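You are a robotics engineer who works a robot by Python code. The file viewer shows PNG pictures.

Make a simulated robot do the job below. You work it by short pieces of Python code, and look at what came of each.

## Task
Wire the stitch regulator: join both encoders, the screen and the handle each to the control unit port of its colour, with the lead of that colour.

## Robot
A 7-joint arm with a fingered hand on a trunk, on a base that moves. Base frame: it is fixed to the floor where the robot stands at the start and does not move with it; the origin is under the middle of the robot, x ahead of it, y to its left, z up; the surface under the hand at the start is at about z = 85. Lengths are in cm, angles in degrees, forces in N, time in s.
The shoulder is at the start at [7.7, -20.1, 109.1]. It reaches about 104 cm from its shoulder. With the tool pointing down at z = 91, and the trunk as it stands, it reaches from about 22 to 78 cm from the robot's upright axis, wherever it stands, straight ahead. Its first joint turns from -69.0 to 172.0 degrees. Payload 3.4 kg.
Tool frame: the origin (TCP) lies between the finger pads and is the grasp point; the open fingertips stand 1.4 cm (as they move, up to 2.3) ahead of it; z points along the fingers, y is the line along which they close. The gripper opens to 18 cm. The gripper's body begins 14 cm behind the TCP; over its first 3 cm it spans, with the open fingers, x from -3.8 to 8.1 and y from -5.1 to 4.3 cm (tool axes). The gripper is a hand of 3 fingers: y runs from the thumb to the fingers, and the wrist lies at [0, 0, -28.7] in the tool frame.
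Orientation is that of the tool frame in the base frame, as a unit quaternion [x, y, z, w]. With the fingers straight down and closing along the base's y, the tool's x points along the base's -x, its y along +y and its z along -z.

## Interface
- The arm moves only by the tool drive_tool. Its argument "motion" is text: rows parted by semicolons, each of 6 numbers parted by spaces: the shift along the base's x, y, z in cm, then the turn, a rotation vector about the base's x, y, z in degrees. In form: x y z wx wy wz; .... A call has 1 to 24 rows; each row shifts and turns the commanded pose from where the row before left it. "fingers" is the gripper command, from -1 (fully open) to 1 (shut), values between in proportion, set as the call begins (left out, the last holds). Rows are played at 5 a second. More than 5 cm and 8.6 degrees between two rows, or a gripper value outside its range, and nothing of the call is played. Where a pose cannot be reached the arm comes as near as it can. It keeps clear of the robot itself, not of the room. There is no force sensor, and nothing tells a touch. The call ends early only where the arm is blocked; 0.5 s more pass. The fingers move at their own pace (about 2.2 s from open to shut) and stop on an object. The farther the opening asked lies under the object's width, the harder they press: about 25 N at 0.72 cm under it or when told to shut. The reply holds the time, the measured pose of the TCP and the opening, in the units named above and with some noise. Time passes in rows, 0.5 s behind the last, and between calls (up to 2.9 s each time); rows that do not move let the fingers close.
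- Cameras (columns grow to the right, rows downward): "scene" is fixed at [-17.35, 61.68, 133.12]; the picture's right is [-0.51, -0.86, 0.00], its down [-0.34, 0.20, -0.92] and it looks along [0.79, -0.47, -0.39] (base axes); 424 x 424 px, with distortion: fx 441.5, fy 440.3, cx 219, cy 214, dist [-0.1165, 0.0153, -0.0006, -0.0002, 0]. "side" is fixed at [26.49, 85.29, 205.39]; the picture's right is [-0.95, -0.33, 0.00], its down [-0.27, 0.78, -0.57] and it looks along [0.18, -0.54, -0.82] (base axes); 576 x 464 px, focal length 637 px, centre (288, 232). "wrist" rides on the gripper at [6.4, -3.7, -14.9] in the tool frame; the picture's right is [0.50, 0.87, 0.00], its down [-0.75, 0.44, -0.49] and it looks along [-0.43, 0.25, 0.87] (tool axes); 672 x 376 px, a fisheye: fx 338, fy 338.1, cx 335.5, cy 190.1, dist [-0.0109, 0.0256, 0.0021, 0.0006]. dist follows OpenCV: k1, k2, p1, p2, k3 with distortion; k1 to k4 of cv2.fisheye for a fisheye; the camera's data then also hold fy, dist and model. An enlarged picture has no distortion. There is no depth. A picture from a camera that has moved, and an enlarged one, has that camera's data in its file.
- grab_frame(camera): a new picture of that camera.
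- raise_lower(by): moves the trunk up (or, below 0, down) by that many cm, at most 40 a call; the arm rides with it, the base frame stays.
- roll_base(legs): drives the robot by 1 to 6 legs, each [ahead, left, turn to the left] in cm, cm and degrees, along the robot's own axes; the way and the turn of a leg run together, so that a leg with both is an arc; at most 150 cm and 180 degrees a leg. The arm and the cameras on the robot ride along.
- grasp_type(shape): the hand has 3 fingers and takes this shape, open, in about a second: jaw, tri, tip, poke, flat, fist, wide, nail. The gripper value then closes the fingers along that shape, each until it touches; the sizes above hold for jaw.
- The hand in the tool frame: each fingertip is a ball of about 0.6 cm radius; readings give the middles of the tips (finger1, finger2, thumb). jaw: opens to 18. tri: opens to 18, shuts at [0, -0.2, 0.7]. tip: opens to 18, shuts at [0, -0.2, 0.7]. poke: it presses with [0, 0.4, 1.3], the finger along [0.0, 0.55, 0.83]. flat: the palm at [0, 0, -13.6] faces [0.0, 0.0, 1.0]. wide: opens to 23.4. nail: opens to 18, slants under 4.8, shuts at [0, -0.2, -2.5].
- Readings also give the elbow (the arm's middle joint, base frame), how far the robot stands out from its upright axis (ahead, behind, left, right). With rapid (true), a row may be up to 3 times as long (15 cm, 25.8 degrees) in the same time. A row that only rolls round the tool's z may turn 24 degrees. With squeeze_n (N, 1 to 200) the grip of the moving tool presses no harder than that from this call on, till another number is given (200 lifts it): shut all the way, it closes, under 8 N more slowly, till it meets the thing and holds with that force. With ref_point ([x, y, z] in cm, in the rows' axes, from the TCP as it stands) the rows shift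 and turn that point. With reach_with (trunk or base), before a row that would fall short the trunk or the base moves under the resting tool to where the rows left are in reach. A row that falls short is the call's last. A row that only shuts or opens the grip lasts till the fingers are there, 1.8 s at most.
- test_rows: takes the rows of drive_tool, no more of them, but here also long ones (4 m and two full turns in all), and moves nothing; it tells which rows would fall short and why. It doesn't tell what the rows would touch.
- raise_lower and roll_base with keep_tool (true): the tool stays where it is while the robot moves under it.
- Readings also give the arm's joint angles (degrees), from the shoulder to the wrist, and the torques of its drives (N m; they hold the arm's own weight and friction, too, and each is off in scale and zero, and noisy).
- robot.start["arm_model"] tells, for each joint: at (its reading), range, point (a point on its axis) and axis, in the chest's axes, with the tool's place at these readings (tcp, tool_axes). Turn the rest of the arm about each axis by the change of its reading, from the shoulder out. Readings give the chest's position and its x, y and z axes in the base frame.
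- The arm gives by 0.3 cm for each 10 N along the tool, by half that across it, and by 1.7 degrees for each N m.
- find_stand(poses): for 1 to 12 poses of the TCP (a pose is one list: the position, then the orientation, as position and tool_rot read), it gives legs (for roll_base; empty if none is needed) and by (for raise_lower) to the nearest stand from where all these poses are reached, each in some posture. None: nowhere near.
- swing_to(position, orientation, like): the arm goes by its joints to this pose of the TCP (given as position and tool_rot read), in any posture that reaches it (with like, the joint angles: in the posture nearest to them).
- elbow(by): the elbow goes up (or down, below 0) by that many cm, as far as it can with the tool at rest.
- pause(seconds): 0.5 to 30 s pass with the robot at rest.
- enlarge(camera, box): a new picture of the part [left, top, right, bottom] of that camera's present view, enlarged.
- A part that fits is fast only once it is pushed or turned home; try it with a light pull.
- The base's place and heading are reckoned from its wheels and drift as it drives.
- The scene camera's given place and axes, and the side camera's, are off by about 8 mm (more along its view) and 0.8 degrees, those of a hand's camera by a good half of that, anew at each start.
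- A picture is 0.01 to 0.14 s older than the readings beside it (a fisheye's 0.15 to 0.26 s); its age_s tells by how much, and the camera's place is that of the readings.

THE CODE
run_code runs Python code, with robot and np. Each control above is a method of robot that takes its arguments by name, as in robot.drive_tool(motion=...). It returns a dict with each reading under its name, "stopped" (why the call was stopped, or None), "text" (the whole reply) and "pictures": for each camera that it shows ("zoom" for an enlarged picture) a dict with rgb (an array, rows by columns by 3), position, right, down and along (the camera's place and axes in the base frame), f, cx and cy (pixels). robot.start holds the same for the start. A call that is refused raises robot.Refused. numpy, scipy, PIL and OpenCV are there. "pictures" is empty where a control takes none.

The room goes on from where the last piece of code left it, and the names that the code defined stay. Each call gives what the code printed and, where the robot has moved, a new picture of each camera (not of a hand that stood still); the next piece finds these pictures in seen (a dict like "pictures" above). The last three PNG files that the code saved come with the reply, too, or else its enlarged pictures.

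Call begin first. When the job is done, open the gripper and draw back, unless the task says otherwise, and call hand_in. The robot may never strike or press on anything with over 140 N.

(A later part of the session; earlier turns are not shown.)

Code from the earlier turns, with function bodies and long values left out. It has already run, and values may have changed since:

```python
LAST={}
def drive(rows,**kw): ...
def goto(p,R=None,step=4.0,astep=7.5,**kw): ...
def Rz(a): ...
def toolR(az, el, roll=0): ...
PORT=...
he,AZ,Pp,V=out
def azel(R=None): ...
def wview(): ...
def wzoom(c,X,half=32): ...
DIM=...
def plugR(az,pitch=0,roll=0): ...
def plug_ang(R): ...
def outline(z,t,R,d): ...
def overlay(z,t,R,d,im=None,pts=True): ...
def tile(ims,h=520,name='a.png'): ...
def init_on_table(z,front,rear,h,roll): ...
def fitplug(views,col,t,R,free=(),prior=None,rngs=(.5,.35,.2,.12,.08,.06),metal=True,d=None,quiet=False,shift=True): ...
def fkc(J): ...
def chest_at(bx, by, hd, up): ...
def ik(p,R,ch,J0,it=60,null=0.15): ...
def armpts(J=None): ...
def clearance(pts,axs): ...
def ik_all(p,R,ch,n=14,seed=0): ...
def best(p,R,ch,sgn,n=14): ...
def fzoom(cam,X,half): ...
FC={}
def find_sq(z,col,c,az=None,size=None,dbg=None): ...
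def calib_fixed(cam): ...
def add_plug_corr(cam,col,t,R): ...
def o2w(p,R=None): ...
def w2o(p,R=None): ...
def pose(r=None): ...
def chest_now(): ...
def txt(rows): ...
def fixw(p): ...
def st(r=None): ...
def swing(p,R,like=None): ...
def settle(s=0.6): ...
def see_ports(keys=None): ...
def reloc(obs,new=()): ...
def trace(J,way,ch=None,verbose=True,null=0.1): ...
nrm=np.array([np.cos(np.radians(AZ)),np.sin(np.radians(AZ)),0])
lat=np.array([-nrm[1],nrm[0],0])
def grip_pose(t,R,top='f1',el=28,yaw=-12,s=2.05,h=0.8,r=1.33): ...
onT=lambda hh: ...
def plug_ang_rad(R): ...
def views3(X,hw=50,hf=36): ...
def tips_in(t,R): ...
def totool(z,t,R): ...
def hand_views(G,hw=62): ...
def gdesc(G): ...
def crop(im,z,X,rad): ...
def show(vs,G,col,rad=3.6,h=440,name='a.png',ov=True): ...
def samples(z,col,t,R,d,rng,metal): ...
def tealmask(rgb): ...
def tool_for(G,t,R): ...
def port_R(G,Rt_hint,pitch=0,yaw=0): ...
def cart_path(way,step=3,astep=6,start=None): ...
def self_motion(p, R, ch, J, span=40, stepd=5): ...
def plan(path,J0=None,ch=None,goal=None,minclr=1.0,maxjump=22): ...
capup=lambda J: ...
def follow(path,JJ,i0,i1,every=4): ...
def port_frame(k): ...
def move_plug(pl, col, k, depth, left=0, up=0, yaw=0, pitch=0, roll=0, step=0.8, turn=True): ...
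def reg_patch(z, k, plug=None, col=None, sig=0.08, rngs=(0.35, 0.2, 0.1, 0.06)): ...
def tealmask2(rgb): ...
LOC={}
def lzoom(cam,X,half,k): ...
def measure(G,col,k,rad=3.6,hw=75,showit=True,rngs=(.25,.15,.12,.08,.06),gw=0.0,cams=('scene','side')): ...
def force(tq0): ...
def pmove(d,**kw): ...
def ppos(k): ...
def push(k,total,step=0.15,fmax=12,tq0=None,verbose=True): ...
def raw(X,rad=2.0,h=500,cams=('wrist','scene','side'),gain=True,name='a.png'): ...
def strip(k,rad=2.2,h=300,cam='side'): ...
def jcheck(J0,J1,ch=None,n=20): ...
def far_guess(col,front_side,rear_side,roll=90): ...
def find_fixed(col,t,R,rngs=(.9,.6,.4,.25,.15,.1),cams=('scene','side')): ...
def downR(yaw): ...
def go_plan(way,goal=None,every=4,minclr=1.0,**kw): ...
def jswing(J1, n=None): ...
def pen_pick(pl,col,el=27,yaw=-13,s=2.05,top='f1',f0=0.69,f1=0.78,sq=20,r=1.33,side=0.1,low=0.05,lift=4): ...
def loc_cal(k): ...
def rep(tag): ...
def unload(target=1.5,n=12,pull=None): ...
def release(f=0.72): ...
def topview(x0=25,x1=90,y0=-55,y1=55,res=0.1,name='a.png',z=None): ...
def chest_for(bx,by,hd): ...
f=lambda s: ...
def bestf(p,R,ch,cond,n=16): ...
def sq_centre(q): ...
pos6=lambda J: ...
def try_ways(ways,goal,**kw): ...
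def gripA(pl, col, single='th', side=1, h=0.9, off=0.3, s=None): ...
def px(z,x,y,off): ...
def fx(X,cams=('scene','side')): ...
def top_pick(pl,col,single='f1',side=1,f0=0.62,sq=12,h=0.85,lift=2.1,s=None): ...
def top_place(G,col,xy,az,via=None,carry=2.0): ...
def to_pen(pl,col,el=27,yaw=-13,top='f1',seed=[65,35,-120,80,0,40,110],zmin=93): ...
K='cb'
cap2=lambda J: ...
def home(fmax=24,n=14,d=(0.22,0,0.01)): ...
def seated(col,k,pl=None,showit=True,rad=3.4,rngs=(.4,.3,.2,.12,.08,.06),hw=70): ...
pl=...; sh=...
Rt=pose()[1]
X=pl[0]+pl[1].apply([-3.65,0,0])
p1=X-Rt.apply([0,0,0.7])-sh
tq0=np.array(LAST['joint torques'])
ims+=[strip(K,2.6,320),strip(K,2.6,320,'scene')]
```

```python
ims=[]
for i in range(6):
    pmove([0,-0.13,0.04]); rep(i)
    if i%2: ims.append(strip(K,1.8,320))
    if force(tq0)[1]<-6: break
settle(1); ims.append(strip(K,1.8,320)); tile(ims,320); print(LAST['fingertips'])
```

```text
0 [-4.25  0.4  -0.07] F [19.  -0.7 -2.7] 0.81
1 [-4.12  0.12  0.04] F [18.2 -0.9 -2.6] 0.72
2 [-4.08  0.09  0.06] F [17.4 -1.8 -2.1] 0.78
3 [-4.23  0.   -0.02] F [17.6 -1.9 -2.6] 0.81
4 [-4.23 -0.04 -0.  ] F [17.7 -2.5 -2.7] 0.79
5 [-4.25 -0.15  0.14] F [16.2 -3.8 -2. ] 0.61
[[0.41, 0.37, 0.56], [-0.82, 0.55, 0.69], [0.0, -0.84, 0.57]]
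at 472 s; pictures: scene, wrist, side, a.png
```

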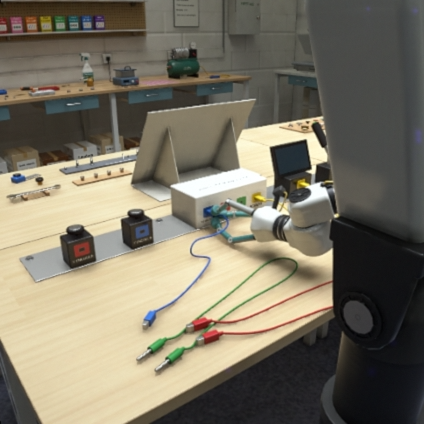

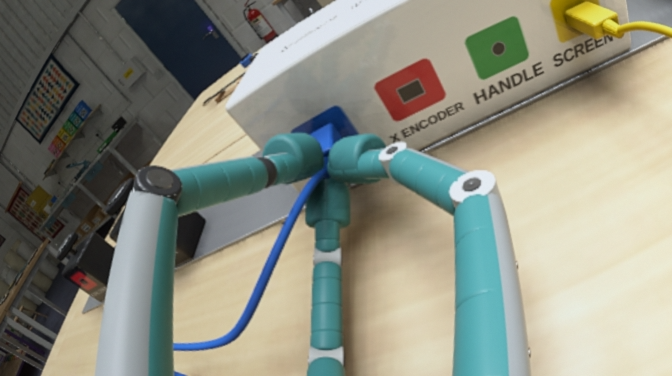

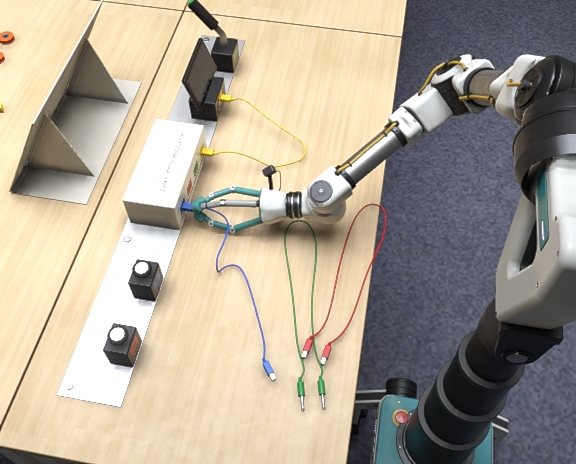

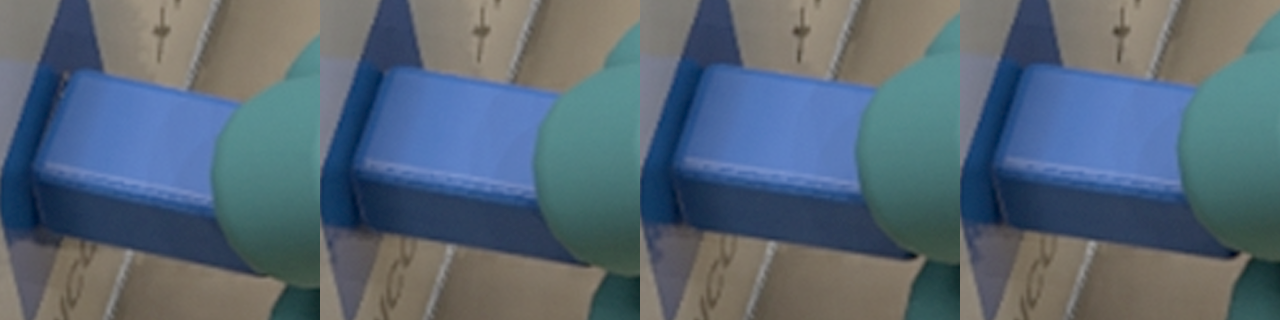

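```python
pmove([0.15,0.15,0]); rep('a'); pmove([0.15,0.05,0]); rep('b'); ims=[strip(K,1.8,300)]
for i in range(12):
    pmove([-0.22,0.03,0])
    if force(tq0)[0]<-3: break
rep('pulled'); ims.append(strip(K,1.8,300)); pmove([0.15,0,0])
drive([np.zeros(6),[0,0,.1,0,0,0],[0,0,.15,0,0,0]],fingers=0.66)
for i in range(2): pmove([-0.9,-0.5,0.1])
for i in range(2): pmove([-0.8,-0.9,0.5])
st(); pl,sh=seated('b',K)
```

```text
a [-4.2  -0.15  0.15] F [19.2 -2.1 -2.9] 0.79
b [-4.09 -0.09  0.15] F [22.5 -1.7 -4.7] 0.89
pulled [-4.34 -0.23  0.22] F [-3.4 -1.4  2.4] 0.35
t 482.7 pos [69.23  7.06 91.01] az/el/roll [13.1, 9.5, -27.9] gap 2.95 J [14, 58, -58, 107, 122, 43, 86] clr 5.0 
cb shoulder (in,left,up) [ 0.05 -0.02 -0.  ] y/p/r [-0.  -0.6 -1.4] n [51, 62, 122] reg [ 0.09 -0.15  0.06]
at 483 s; pictures: scene, wrist, side, a.png
```

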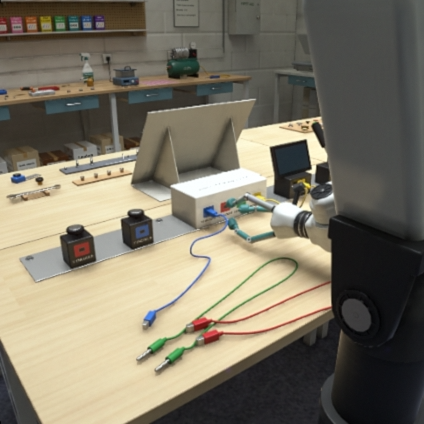

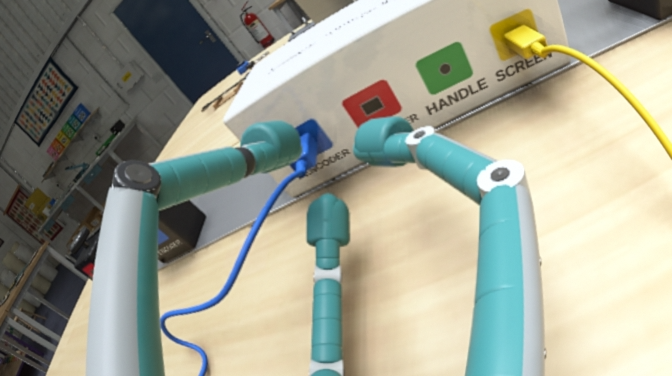

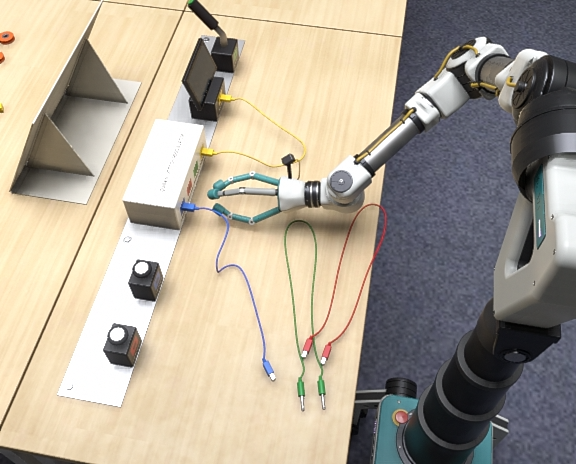

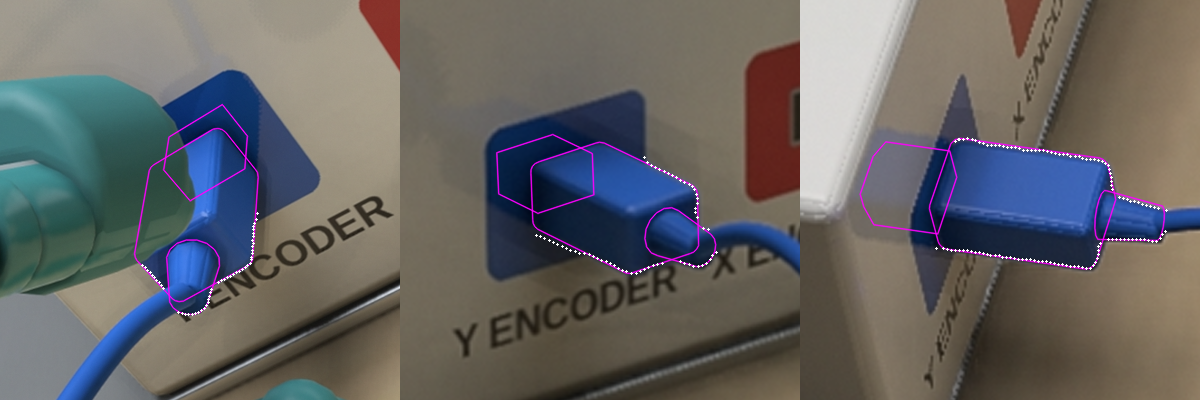

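```python
drive([np.r_[Rz(AZ).apply([-0.8,-0.8,1.5]),0,0,0]]*2+[np.r_[Rz(AZ).apply([-0.8,0,2.5]),0,0,0]]*2); st()
loc_cal('db'); loc_cal('dr')
for (cm,k),v in list(LOC.items()):
    d=PORT[k]-FC[cm]['position']; d/=np.linalg.norm(d); LOC[(cm,k)]=v-d*(v@d)
print({k:v for k,v in LOC.items() if k[1][0]=='d'})
B2,vs=find_fixed('b',np.array([44.6,41.8,85.85]),plugR(134,0,90),rngs=(1.2,.9,.6,.4,.25,.15,.1)); show(vs,B2,'b',h=300)
```

```text
t 484.6 pos [66.47  5.   99.04] az/el/roll [13.1, 9.6, -28.0] gap 2.95 J [14, 70, -56, 122, 131, 47, 82] clr 13.1 
scene (array([ 1.1 , -0.34, -0.58]), [20, 24, 24, 24], 0.012)
side (array([ 0.05, -0.07, -0.28]), [24, 24, 24, 24], 0.005)
scene (array([ 1.01, -0.34, -0.54]), [24, 24, 24, 24], 0.01)
side (array([ 0.06, -0.26, -0.26]), [24, 24, 24, 24], 0.006)
{('scene', 'db'): array([-0.  ,  0.04, -0.04]), ('side', 'db'): array([-0.05,  0.04, -0.04]), ('scene', 'dr'): array([-0.03, -0.14, -0.01]), ('side', 'dr'): array([-0.06, -0.16,  0.03])}
plug [44.91 41.04 85.83] az/pitch/roll [135.7   1.1  96.6] n [164, 168] med 0.0182 {} sh [0.09 0.09]
at 485 s; pictures: scene, wrist, side, a.png
```

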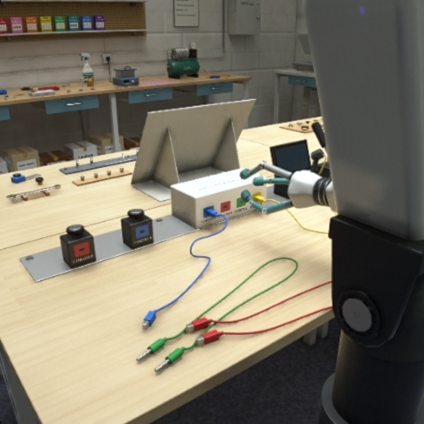

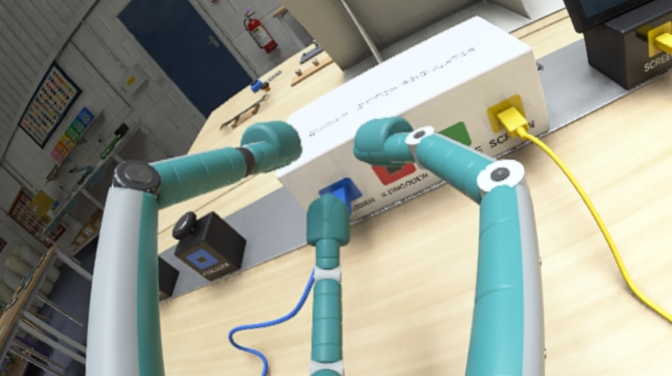

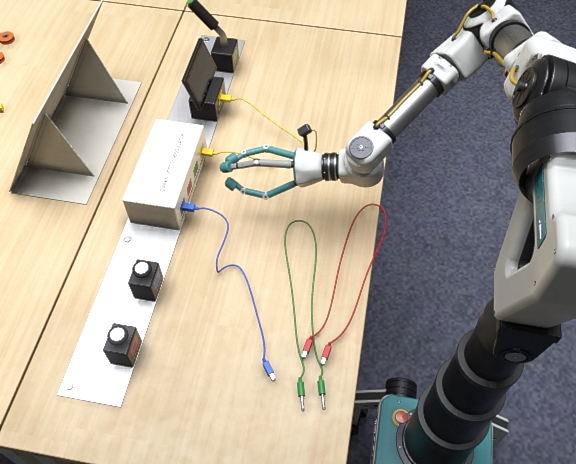

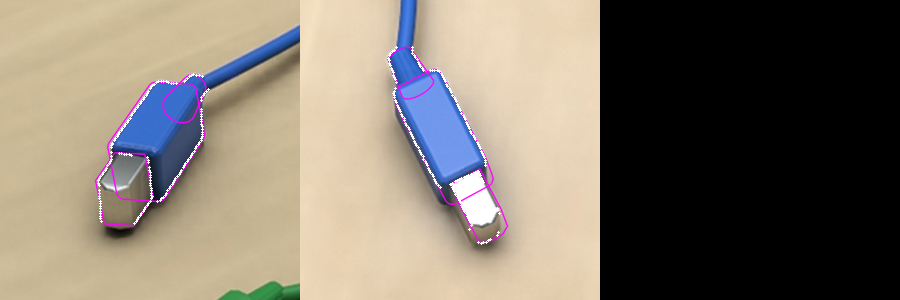

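```python
def pen_from_port(pl,col,el=25,yaw=-13):
    gp,gR=grip_pose(*pl,el=el,yaw=yaw); p0=pose()[0]; p1=gp+[0,0,10]
    ways=[[(p0*.65+p1*.35+[0,0,dz],toolR(45,e,-45)),(p0*.3+p1*.7+[0,0,dz],toolR(85,e,-85)),(p1,gR),(gp+[0,0,4.5],gR)] for dz,e in[(0,-4),(0,-10),(-2,0)]]
    w=try_ways(ways,pos6)
    if not(w and go_plan(w,goal=pos6,every=6)): return None
    drive([np.zeros(6)]*2,fingers=0.3); settle()
    vs=views3(pl[0]+pl[1].apply([-1,0,0]),55); vs[0]['ws']=1; vs[1]['ws']=vs[2]['ws']=0.06
    pl=fitplug(vs,col,*pl,prior=lambda t1,R1,d:[(t1[2]-85.03-DIM[col]['W']/2)*0.5])[:2]; show(vs,pl,col,h=300,rad=4); return pl
pl=pen_from_port(B2,'b')
if pl:
    B2=pl; TZ=float(np.clip(B2[0][2]-0.81,85.0,85.12))
    G=pen_pick(B2,'b',el=25,f0=0.66,f1=0.765,r=1.4,low=-0.03)
    Rp=port_R(G,toolR(33,11,-30)); print(azel(tool_for(G,PORT['cb'],Rp)[1]))
```

```text
cost 24 margin 24 clr 3.7 end 7.9 endJ [66, 33, -120, 73, -13, 55, 111]
cost 24 margin 24 clr 3.7 end 7.9 endJ [66, 33, -120, 73, -13, 55, 111]
t 492.6 pos [46.57 39.22 91.3 ] az/el/roll [122.5, 24.9, -120.2] gap 2.95 J [65, 34, -119, 74, -14, 54, 111] clr 8.1 
plug [44.86 41.17 85.8 ] az/pitch/roll [134.8  -0.   89.6] n [206, 167, 118] med 0.0066 {} sh [0.   0.23 0.1 ]
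t 497.8 pos [46.32 39.32 87.21] az/el/roll [121.4, 25.1, -120.3] gap 2.96 J [61, 32, -118, 69, -13, 54, 108] clr 4.4 
[[-0.92, 3.07, 0.14], [-2.56, 0.1, 1.58], [-1.71, 0.17, -2.03]] [3.87 0.91 0.96]
[2.9  0.84 0.7 ] [22.21, 2.96, 6.28, 3.17, -0.28, 0.43, -0.25]
[[0.41, 0.3, 0.57], [-0.9, 0.7, 0.64], [-0.03, -1.11, 0.57]] 1.37
t 502.8 pos [46.36 39.42 90.68] az/el/roll [121.6, 25.3, -120.2] gap 1.34 J [64, 34, -118, 75, -14, 52, 111] clr 7.7 
plug [ 0.08 -0.27  2.29] az/pitch/roll [ 15.5  66.9 -73.2] n [56, 90, 61] med 0.0104 {} sh [0.   0.11 0.37]
in hand: origin [ 0.08 -0.27  2.29] axis [0.38 0.1  0.92] off-axis 23.1 tips in plug [[-1.58, 1.08, 0.12], [-1.84, 0.34, 1.11], [-1.68, 0.05, -1.05]]
[127.3  -2.8  93.5]
(np.float64(30.3), np.float64(6.5), np.float64(-31.1))
at 503 s; pictures: scene, wrist, side, a.png
```

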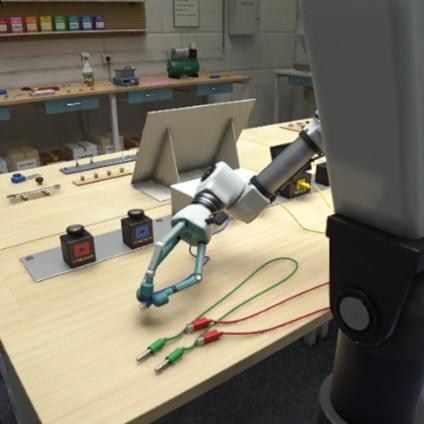

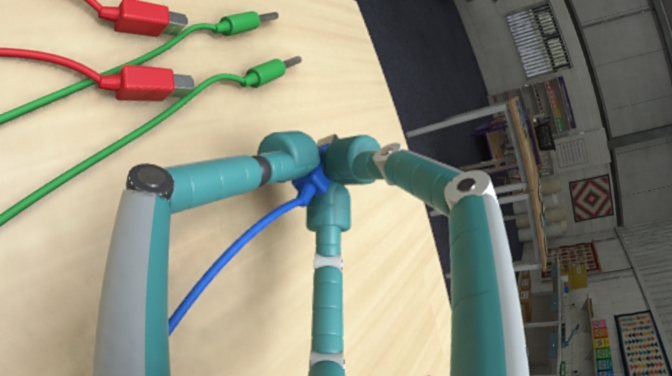

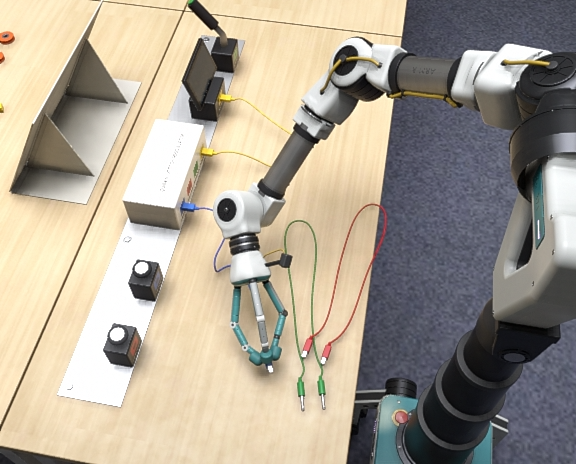

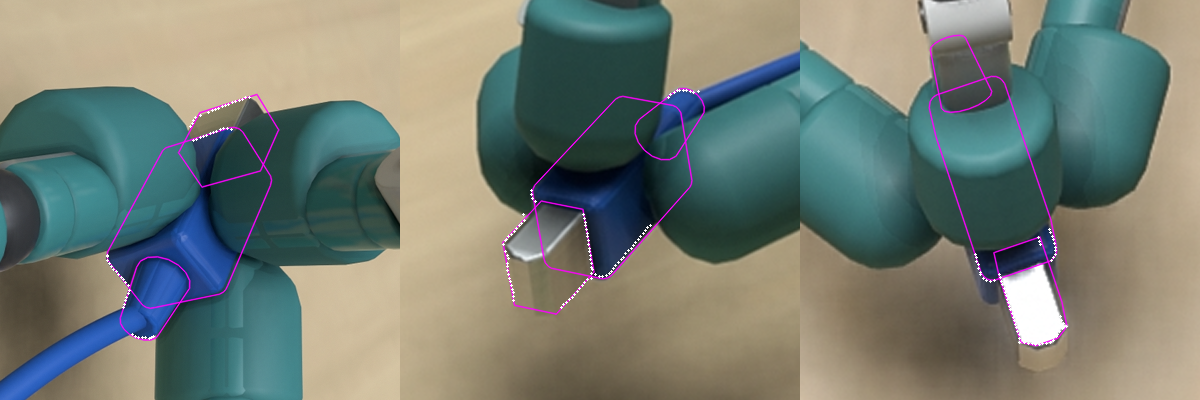

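```python
TZ=85.03
K='db'; Rp=port_R(G,toolR(33,11,-30),pitch=-1.5)
pa,Ra=tool_for(G,PORT[K]-4.3*nrm,Rp)
ways=[[(np.array([54,37,94.]),toolR(85,e,-100)),(np.array([61,32,93.]),toolR(55,e,-60)),(pa+[-2,0,1.5],Ra),(pa,Ra)] for e in(8,4)]
w=try_ways(ways,capup)
if w and go_plan(w,goal=capup,every=3): G,pl,tip,ang=measure(G,'b',K,rad=4.5,rngs=(.45,.3,.2,.12,.08,.06))
```

```text
cost 22 margin 29 clr 2.6 end 2.6 endJ [31, 43, -80, 101, 119, 41, 82]
cost 22 margin 29 clr 2.6 end 2.6 endJ [31, 43, -80, 101, 119, 41, 82]
t 513.6 pos [67.5  28.7  89.64] az/el/roll [30.4, 7.9, -30.3] gap 1.28 J [29, 43, -76, 102, 120, 40, 80] clr 2.9 
tip (in,left,up) [-2.92  0.36 -0.21] by old G [-2.93 -0.05 -0.04] y/p/r [ 5.  -4.8 -3.8] | G [-0.17 -0.34  2.44] [0.28 0.11 0.95] n [52, 64, 89] reg (array([0.1 , 0.02, 0.07]), [24, 24, 22, 24], 0.002) [0.01, 0.03, 0.05]
at 514 s; pictures: scene, wrist, side, a.png
```

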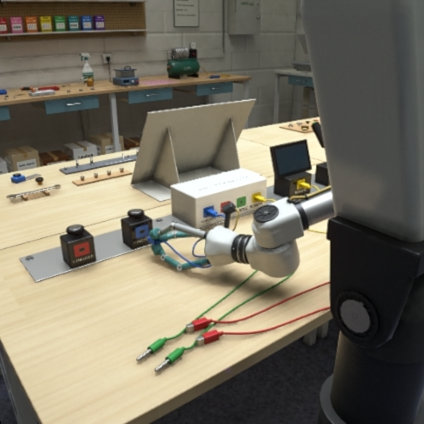

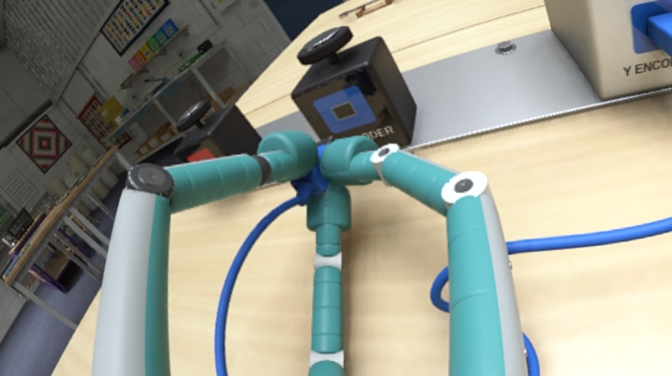

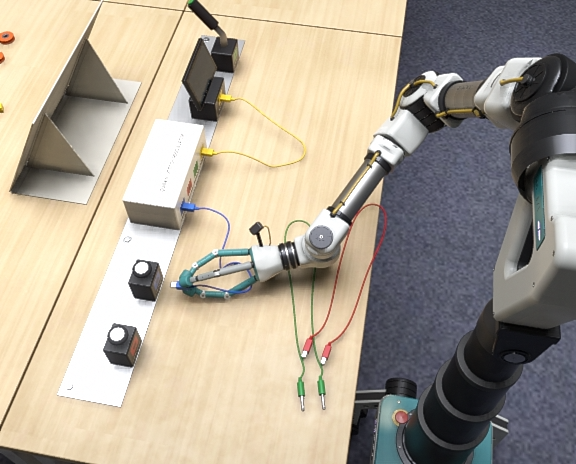

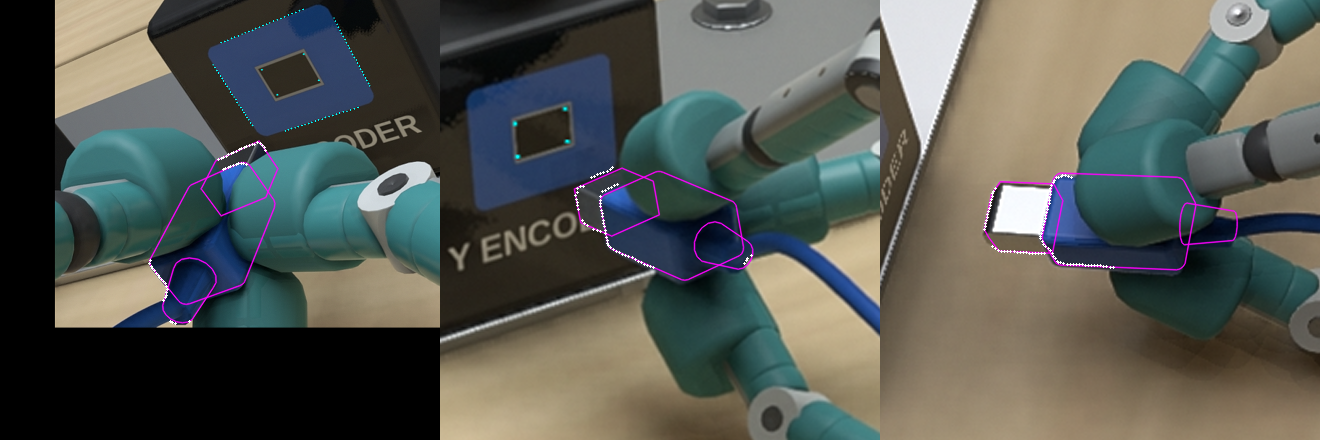

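```python
G,pl,tip,ang=measure(G,'b',K,showit=False,rngs=(.3,.2,.15,.12,.08,.06))
move_plug(pl,'b',K,-1.5,pitch=max(min(-1.0,ang[1]+2.0),-3.5),yaw=-0.5); st(); print(LAST['joint torques'])
G,pl,tip,ang=measure(G,'b',K,rad=3.4,gw=0.2)
```

```text
tip (in,left,up) [-2.93  0.34 -0.23] by old G [-2.91  0.36 -0.2 ] y/p/r [ 4.6 -4.7 -5. ] | G [-0.18 -0.31  2.42] [0.29 0.11 0.95] n [46, 66, 93] reg (array([0.11, 0.02, 0.07]), [24, 24, 24, 24], 0.002) [0.01, 0.03, 0.05]
t 516.1 pos [68.68 28.72 89.75] az/el/roll [25.7, 5.1, -25.9] gap 1.18 J [26, 40, -74, 99, 116, 44, 85] clr 1.6 
[13.28, 5.58, 5.05, 6.15, -0.44, 0.04, -0.49]
tip (in,left,up) [-1.66 -0.01  0.07] by old G [-1.65 -0.05  0.03] y/p/r [ 0.1 -2.8  0.5] | G [-0.19 -0.35  2.42] [0.29 0.1  0.95] n [56, 50, 87] reg (array([ 0.04, -0.01, -0.04]), [24, 24, 0, 7], 0.004) [0.0, 0.02, 0.03]
at 517 s; pictures: scene, wrist, side, a.png
```

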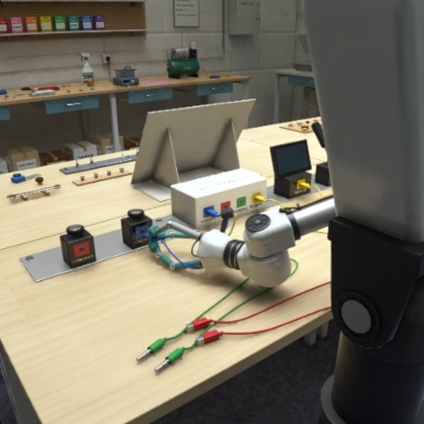

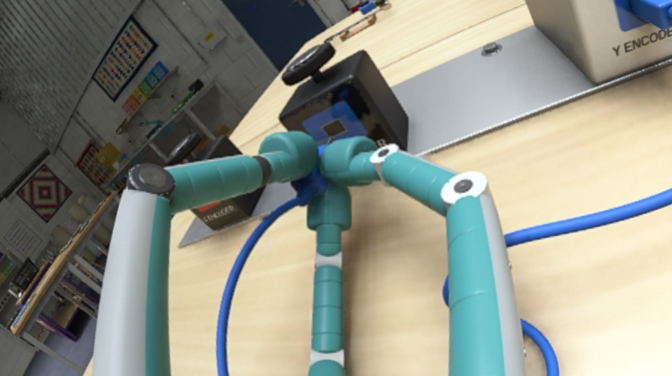

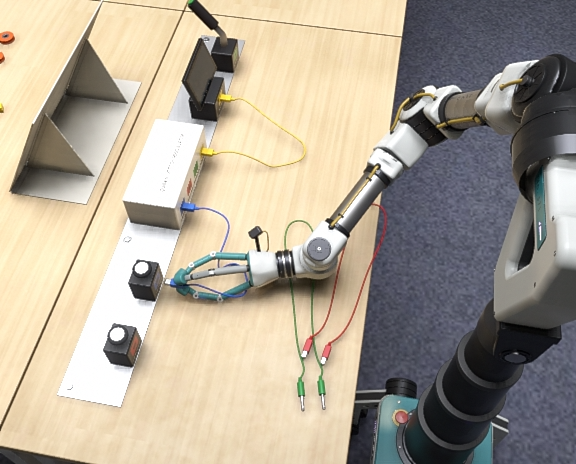

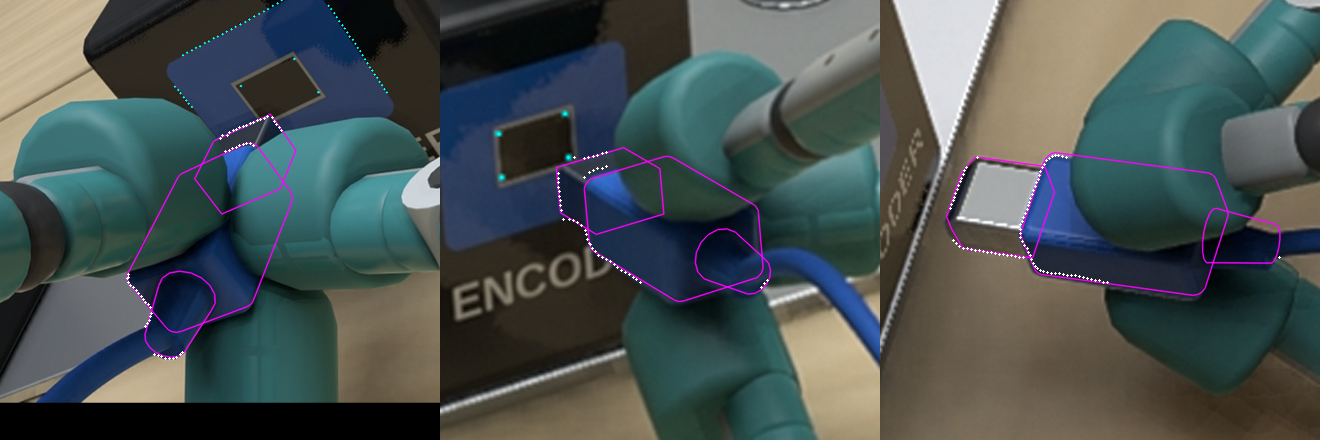

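```python
move_plug(pl,'b',K,-0.45,turn=False,step=0.5)
done,tq0=push(K,2.1,fmax=7); st()
ims=[strip(K,2,340),strip(K,2,340,'scene')]; tile(ims,340)
```

```text
0.15 [-3.97 -0.89  0.2 ] F [0. 0. 0.] 1.18 
0.30 [-3.78 -0.89  0.21] F [-2.2 -0.7  1.8] 1.18 
0.45 [-3.76 -0.83  0.14] F [ 0.  -0.   0.2] 1.18 
0.60 [-3.59 -0.89  0.25] F [-0.5 -0.7  2.2] 1.19 
0.75 [-3.56 -0.9   0.24] F [ 3.8  0.4 -0.2] 1.19 
0.90 [-3.5  -0.96  0.08] F [ 6.9  1.  -0.6] 1.19 
1.05 [-3.49 -0.98  0.08] F [ 7.8  1.1 -0.4] 1.2 
t 520.7 pos [70.42 29.12 89.61] az/el/roll [25.7, 5.4, -25.6] gap 1.2 J [28, 38, -73, 96, 117, 42, 85] clr 1.7
at 521 s; pictures: scene, wrist, side, a.png
```

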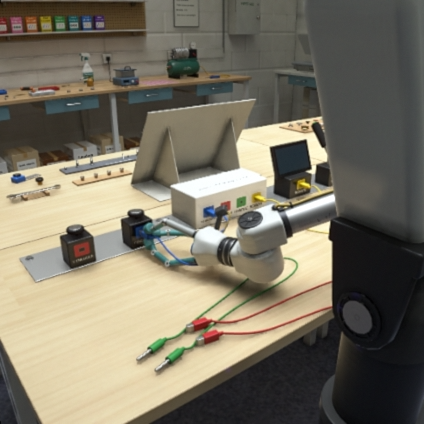

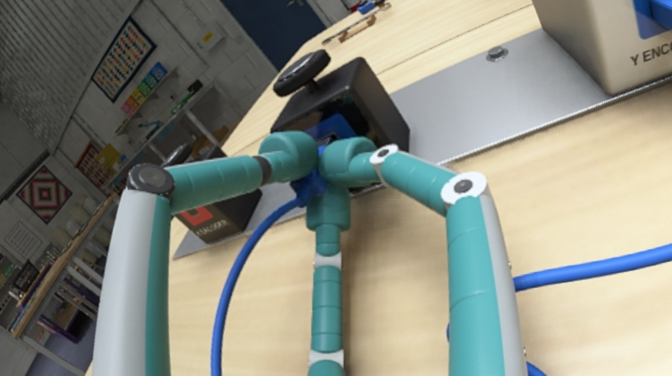

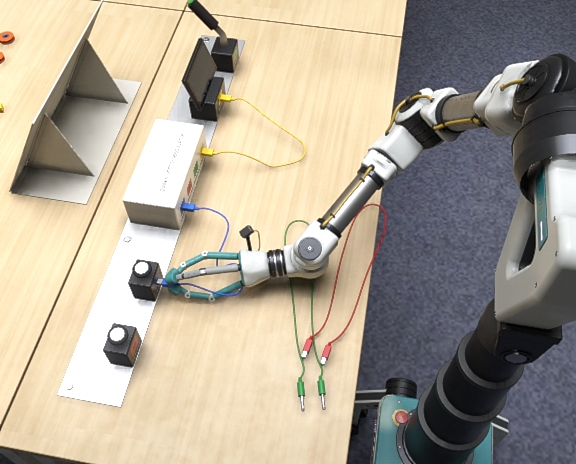

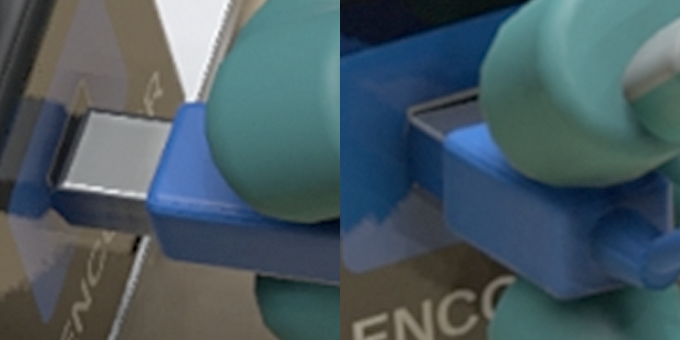

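```python
pmove([-0.35,0,0]); rep('eased')
G5,pl,tip,ang=measure(G,'b',K,showit=False,gw=0.3); raw(PORT[K]-0.6*nrm,1.8,h=450)
```

```text
eased [-3.49 -0.99  0.1 ] F [ 0.9 -0.7  1.6] 1.19
tip (in,left,up) [0.03 0.24 0.06] by old G [0.02 0.1  0.08] y/p/r [ 1.  -2.8  1.2] | G [-0.3  -0.38  2.47] [0.27 0.09 0.96] n [29, 22, 82] reg (array([-0.  ,  0.01,  0.01]), [21, 16, 0, 0], 0.005) [0.01, 0.03, 0.01]
at 522 s; pictures: scene, wrist, side, a.png
```

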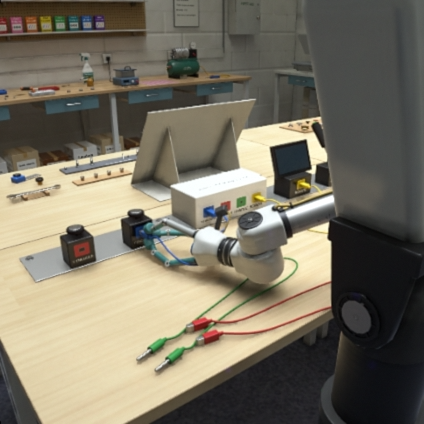

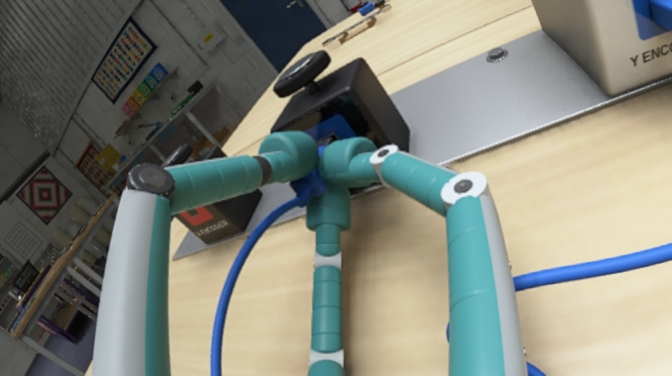

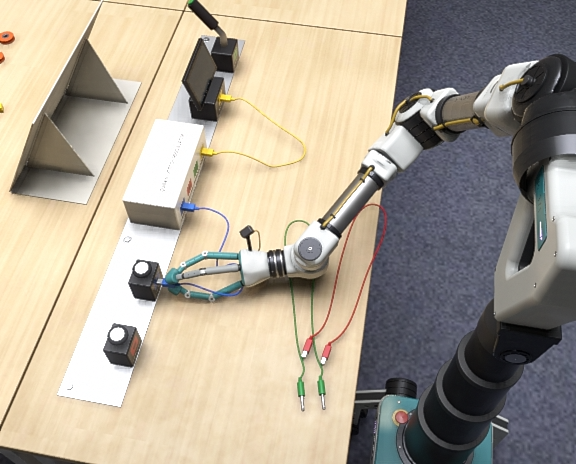

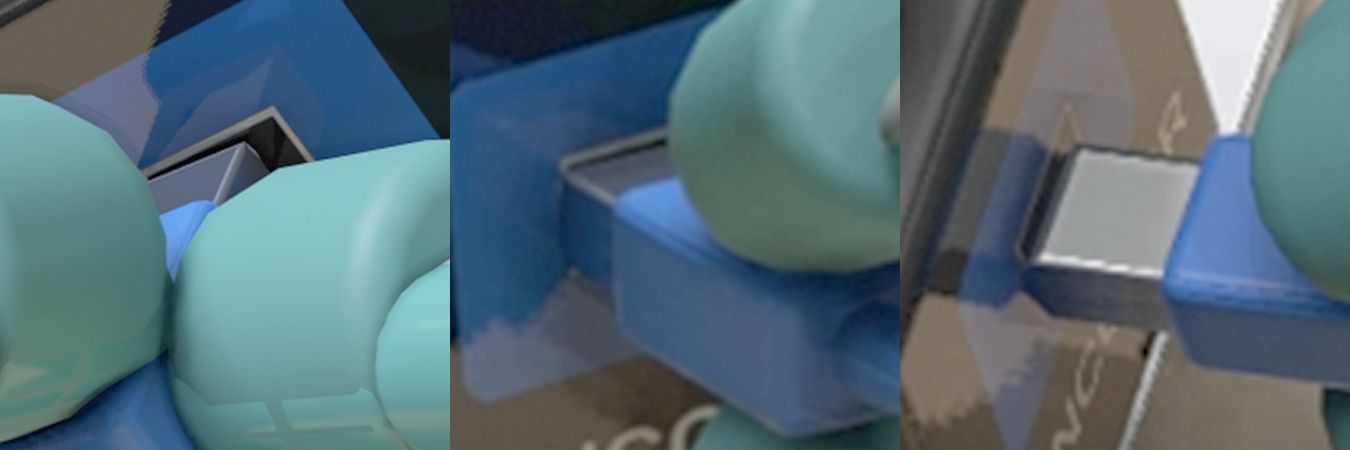

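```python
G=G5
pmove([-0.4,0,0]); pmove([0,-0.27,-0.04])
G,pl,tip,ang=measure(G,'b',K,showit=False,gw=0.3)
if abs(tip[1])<0.25 and abs(tip[2])<0.25:
    pmove([0,-tip[1]-0.02,-tip[2]])
    done,tq0=push(K,2.1,fmax=7); st()
ims=[strip(K,2,340),strip(K,2,340,'scene')]; tile(ims,340)
```

```text
tip (in,left,up) [0.03 0.01 0.16] by old G [-0.04  0.05  0.13] y/p/r [-0.7 -1.9  2.2] | G [-0.26 -0.38  2.52] [0.3  0.09 0.95] n [42, 25, 83] reg (array([0.01, 0.03, 0.06]), [19, 15, 0, 0], 0.007) [0.01, 0.05, 0.03]
0.15 [-3.54 -1.01  0.03] F [0. 0. 0.] 1.19 
0.30 [-3.47 -1.16  0.05] F [ 3.4  0.9 -0.4] 1.19 
0.45 [-3.38 -1.08  0.11] F [ 4.2  0.6 -0.8] 1.19 
0.60 [-3.36 -1.17  0.02] F [ 7.2  1.6 -1.9] 1.2 
t 525.9 pos [70.58 28.95 89.55] az/el/roll [25.8, 5.5, -25.3] gap 1.2 J [28, 38, -72, 96, 117, 42, 85] clr 1.7
at 526 s; pictures: scene, wrist, side, a.png
```

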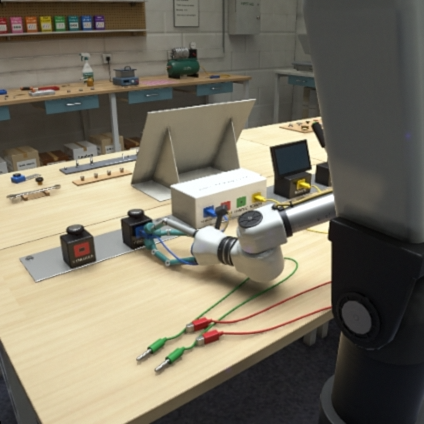

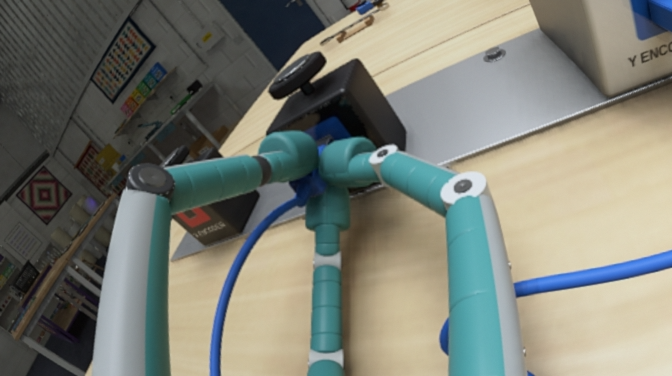

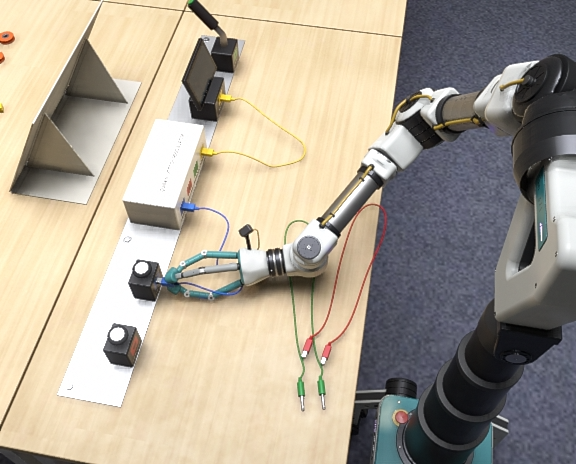

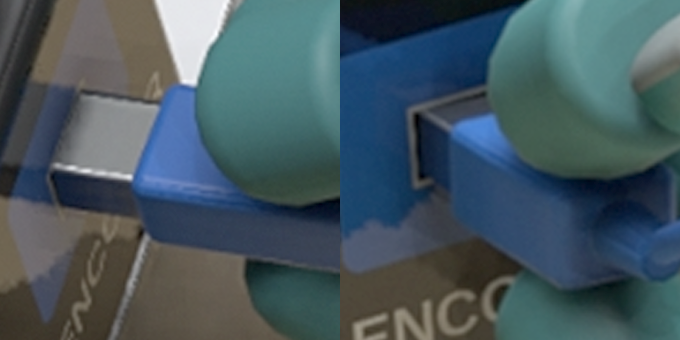

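```python
pmove([0,0.05,-0.04])
home(fmax=15.5,d=(0.2,0.02,0)); print(LAST['fingertips'])
```

```text
0 [-3.31 -1.16  0.01] F [ 8.6  3.1 -2.4] 1.21
1 [-3.32 -1.16 -0.02] F [11.8  3.7 -2.9] 1.22
2 [-3.29 -1.18 -0.03] F [14.7  4.  -4.1] 1.22
3 [-2.81 -1.08  0.02] F [12.1  4.1 -3.2] 1.22
4 [-2.77 -1.06  0.07] F [15.4  5.3 -3.9] 1.22
5 [-2.7  -1.13 -0.02] F [17.9  6.  -4.1] 1.23
[[0.11, 0.1, 0.51], [-0.92, 0.63, 0.58], [0.03, -1.1, 0.55]]
at 530 s; pictures: scene, wrist, side, a.png
```

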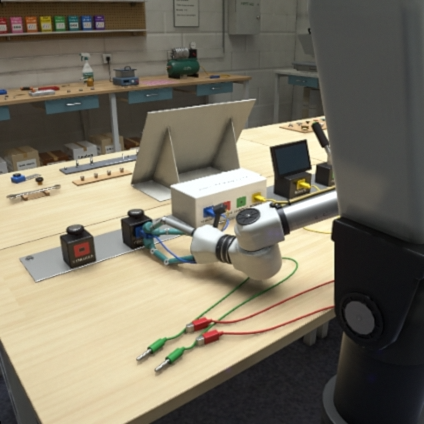

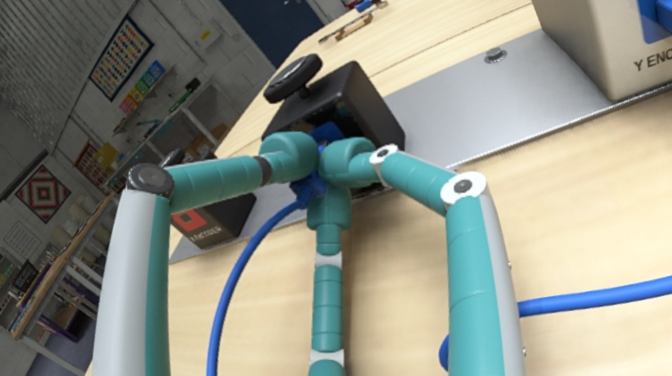

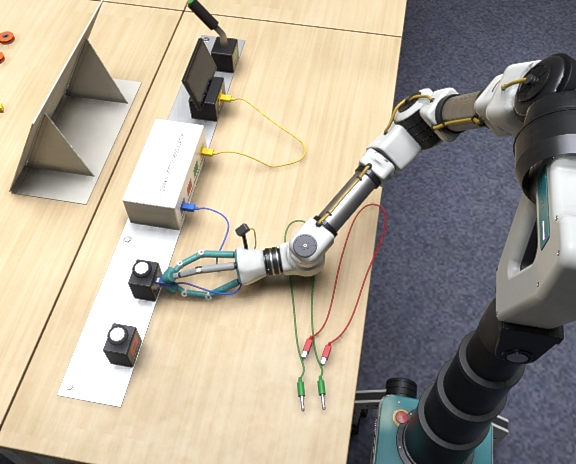

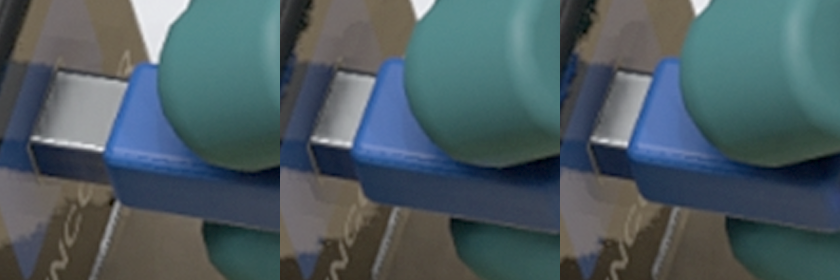

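```python
ims=[]
for d in ([0,-.12,.12],[0,-.12,.12],[0.1,0,.1],[0.15,0,0],[0.15,0,0]):
    pmove(d); rep(str(d))
    if force(tq0)[0]>19.5: break
print(LAST['fingertips']); tile([strip(K,1.8,340),strip(K,1.8,340,'scene')],340)
```

```text
[0, -0.12, 0.12] [-2.65 -1.14  0.  ] F [14.2  3.5 -0.1] 1.23
[0, -0.12, 0.12] [-2.65 -1.07  0.04] F [16.9  3.8 -0.2] 1.23
[0.1, 0, 0.1] [-2.5  -1.05  0.04] F [14.9  2.5  2.6] 1.23
[0.15, 0, 0] [-2.49 -1.06  0.03] F [19.2  3.9  0. ] 1.23
[0.15, 0, 0] [-2.44 -1.23  0.03] F [21.3  4.1 -0.2] 1.24
[[-0.07, 0.07, 0.37], [-0.92, 0.63, 0.58], [0.04, -0.98, 0.46]]
at 533 s; pictures: scene, wrist, side, a.png
```

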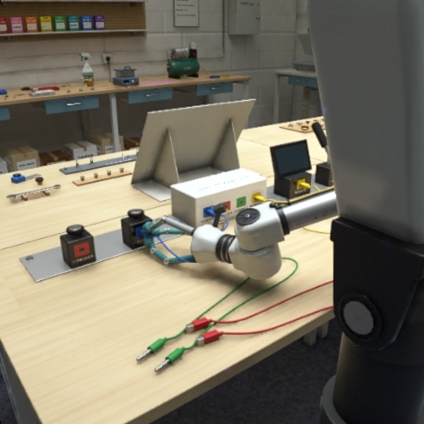

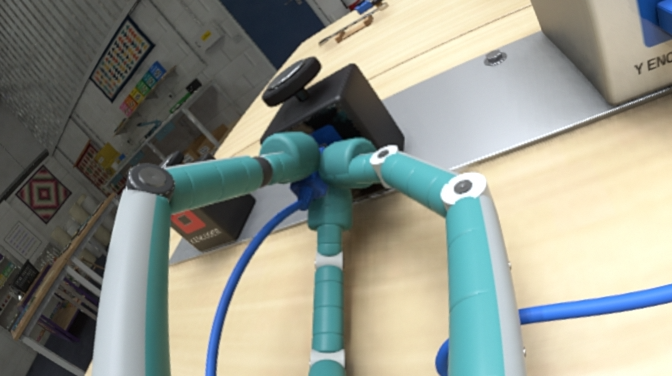

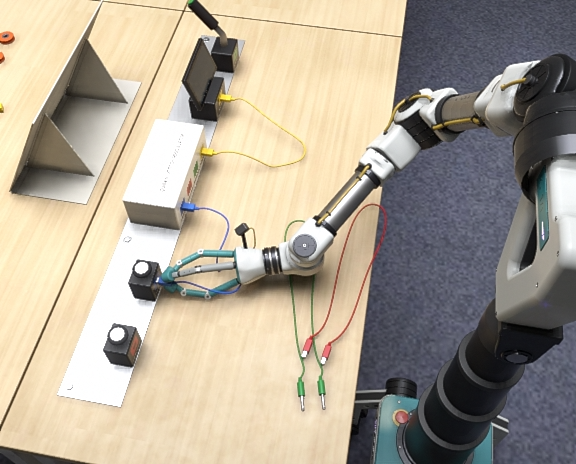

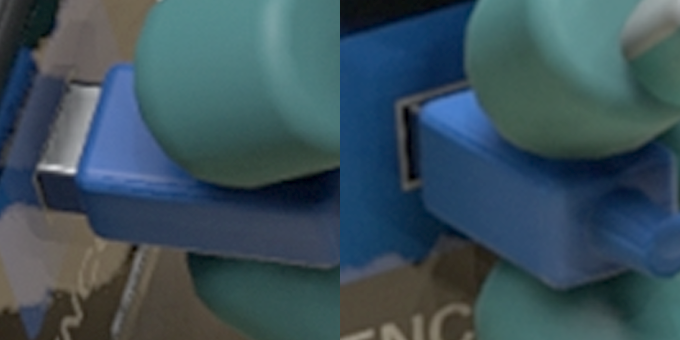

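```python
unload(target=2.5)
drive([np.zeros(6),[0,0,.1,0,0,0],[0,0,.15,0,0,0],np.zeros(6)],fingers=0.66); rep('open')
for i in range(3): pmove([-0.8,0.1,0.1])
def behind(col,k,pl0,dz=0.5,lat=-0.6,el=9.5,az=None,roll=-28,goal=cap2):
    p1=PORT[k]+Rz(AZ).apply([-6.2,lat,dz])
    if not go_plan([(p1,toolR(az or AZ+3,el,roll))],goal=goal,every=2,minclr=0.8): return None
    return seated(col,k,pl0)
pl,sh=behind('b',K,(PORT[K]-0.45*nrm,plugR(AZ+2,0,0)))
```

```text
unloaded [-2.47 -1.38  0.08] F [0.8 0.  4.4] 1.22
open [-2.24 -1.42  0.64] F [-3.3  2.1  0.9] 3.25
cost 6 margin 34 clr 2.8 end 4.5 endJ [25, 34, -70, 102, 130, 59, 67]
t 540.6 pos [67.84 29.18 90.06] az/el/roll [11.3, 9.7, -27.9] gap 3.27 J [22, 33, -67, 103, 130, 57, 65] clr 4.8 
db shoulder (in,left,up) [-0.34 -0.05  0.06] y/p/r [ 2.5 -0.7 -0.6] n [75, 39, 128] reg [ 0.02 -0.11  0.06]
at 541 s; pictures: scene, wrist, side, a.png
```

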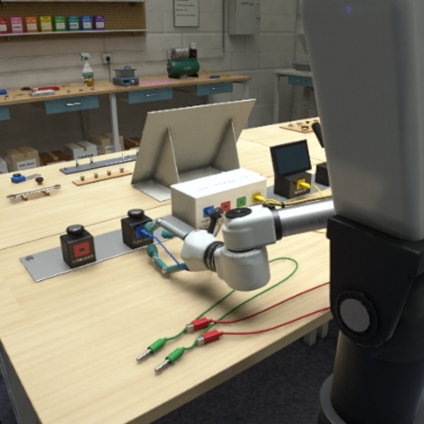

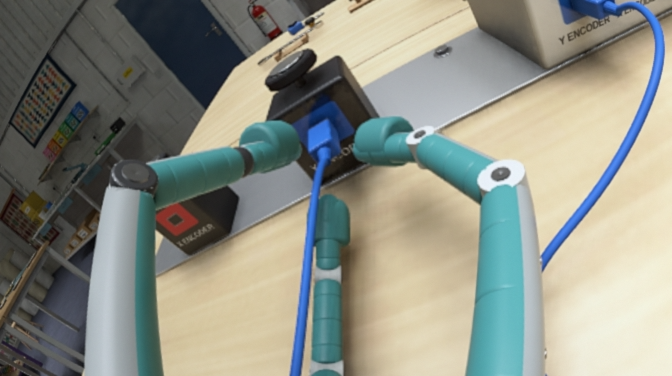

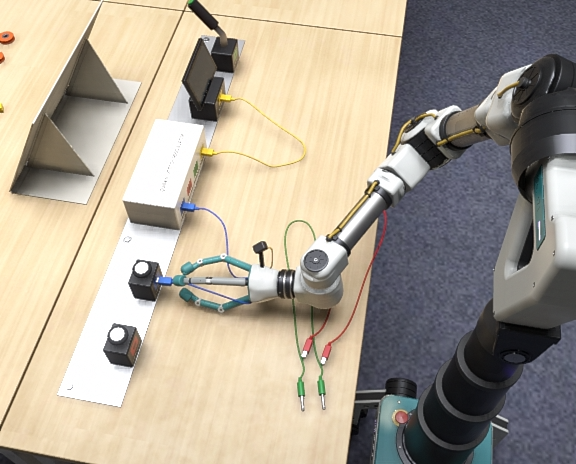

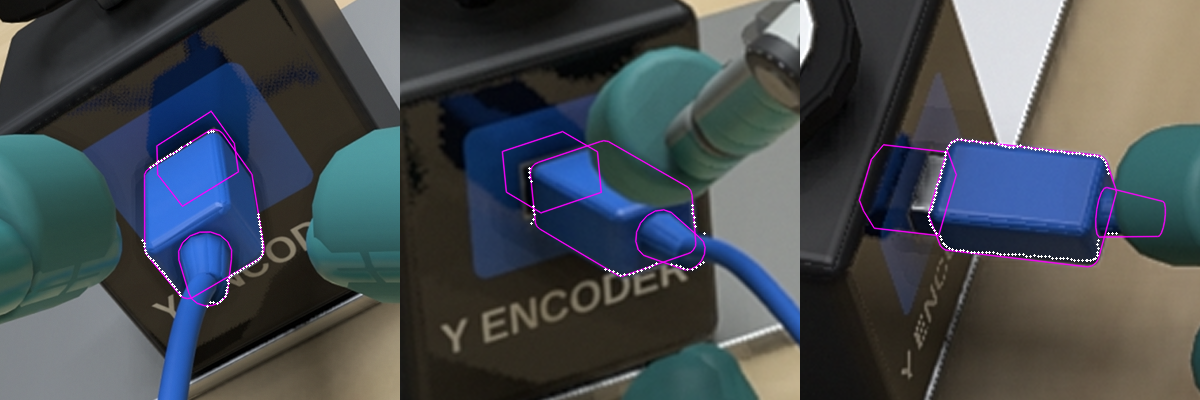

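```python
def pusher(col,k,pl,sh,fmax=21,n=12):
    global tq0
    Rt=pose()[1]; X=pl[0]+pl[1].apply([-DIM[col]['L']-0.85,0,0]); X=X-0.5*lat*((X-PORT[k])@lat); p1=X-Rt.apply([0,0,0.7])-sh+[0,0,0.05]
    goto(p1-0.6*nrm+[0,0,0.2],step=1.0); goto(p1,step=0.5); settle()
    drive([np.zeros(6)]*4,fingers=0.915,squeeze_n=12); print(LAST['fingertips'],LAST['finger_gap'])
    pmove([0.05,0,0]); tq0=np.array(LAST['joint torques']); ims=[strip(k,2.2,300)]
    for i in range(n):
        pmove([0.2,0,0.015]); rep(i)
        if force(tq0)[0]>fmax: break
    settle(); ims+=[strip(k,2.2,300),strip(k,2.2,300,'scene')]; tile(ims,300); print(LAST['fingertips'])
pusher('b',K,pl,sh)
```

```text
[[0.97, 0.51, 0.83], [-1.01, 0.58, 0.8], [0.0, -1.08, 0.81]] 0.57
0 [-4.49 -0.08  0.13] F [ 4.7  0.8 -1.1] 0.62
1 [-4.58 -0.12  0.03] F [5.4 0.2 0. ] 0.68
2 [-4.35 -0.02  0.07] F [ 8.9  1.4 -0.5] 0.87
3 [-4.33  0.    0.06] F [11.2  1.6 -0.8] 0.87
4 [-4.12 -0.04  0.26] F [10.2  1.6  0.3] 0.71
5 [-4.11 -0.04  0.26] F [14.3  2.1 -0.9] 0.71
6 [-3.95 -0.09  0.08] F [16.   2.5 -0.1] 0.82
7 [-3.96 -0.06  0.09] F [19.2  3.  -0.2] 0.67
8 [-3.95 -0.1   0.05] F [23.8  3.8 -1. ] 0.89
[[0.81, 0.45, 0.68], [-0.93, 0.5, 0.8], [-0.01, -1.03, 0.81]]
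at 552 s; pictures: scene, wrist, side, a.png
```

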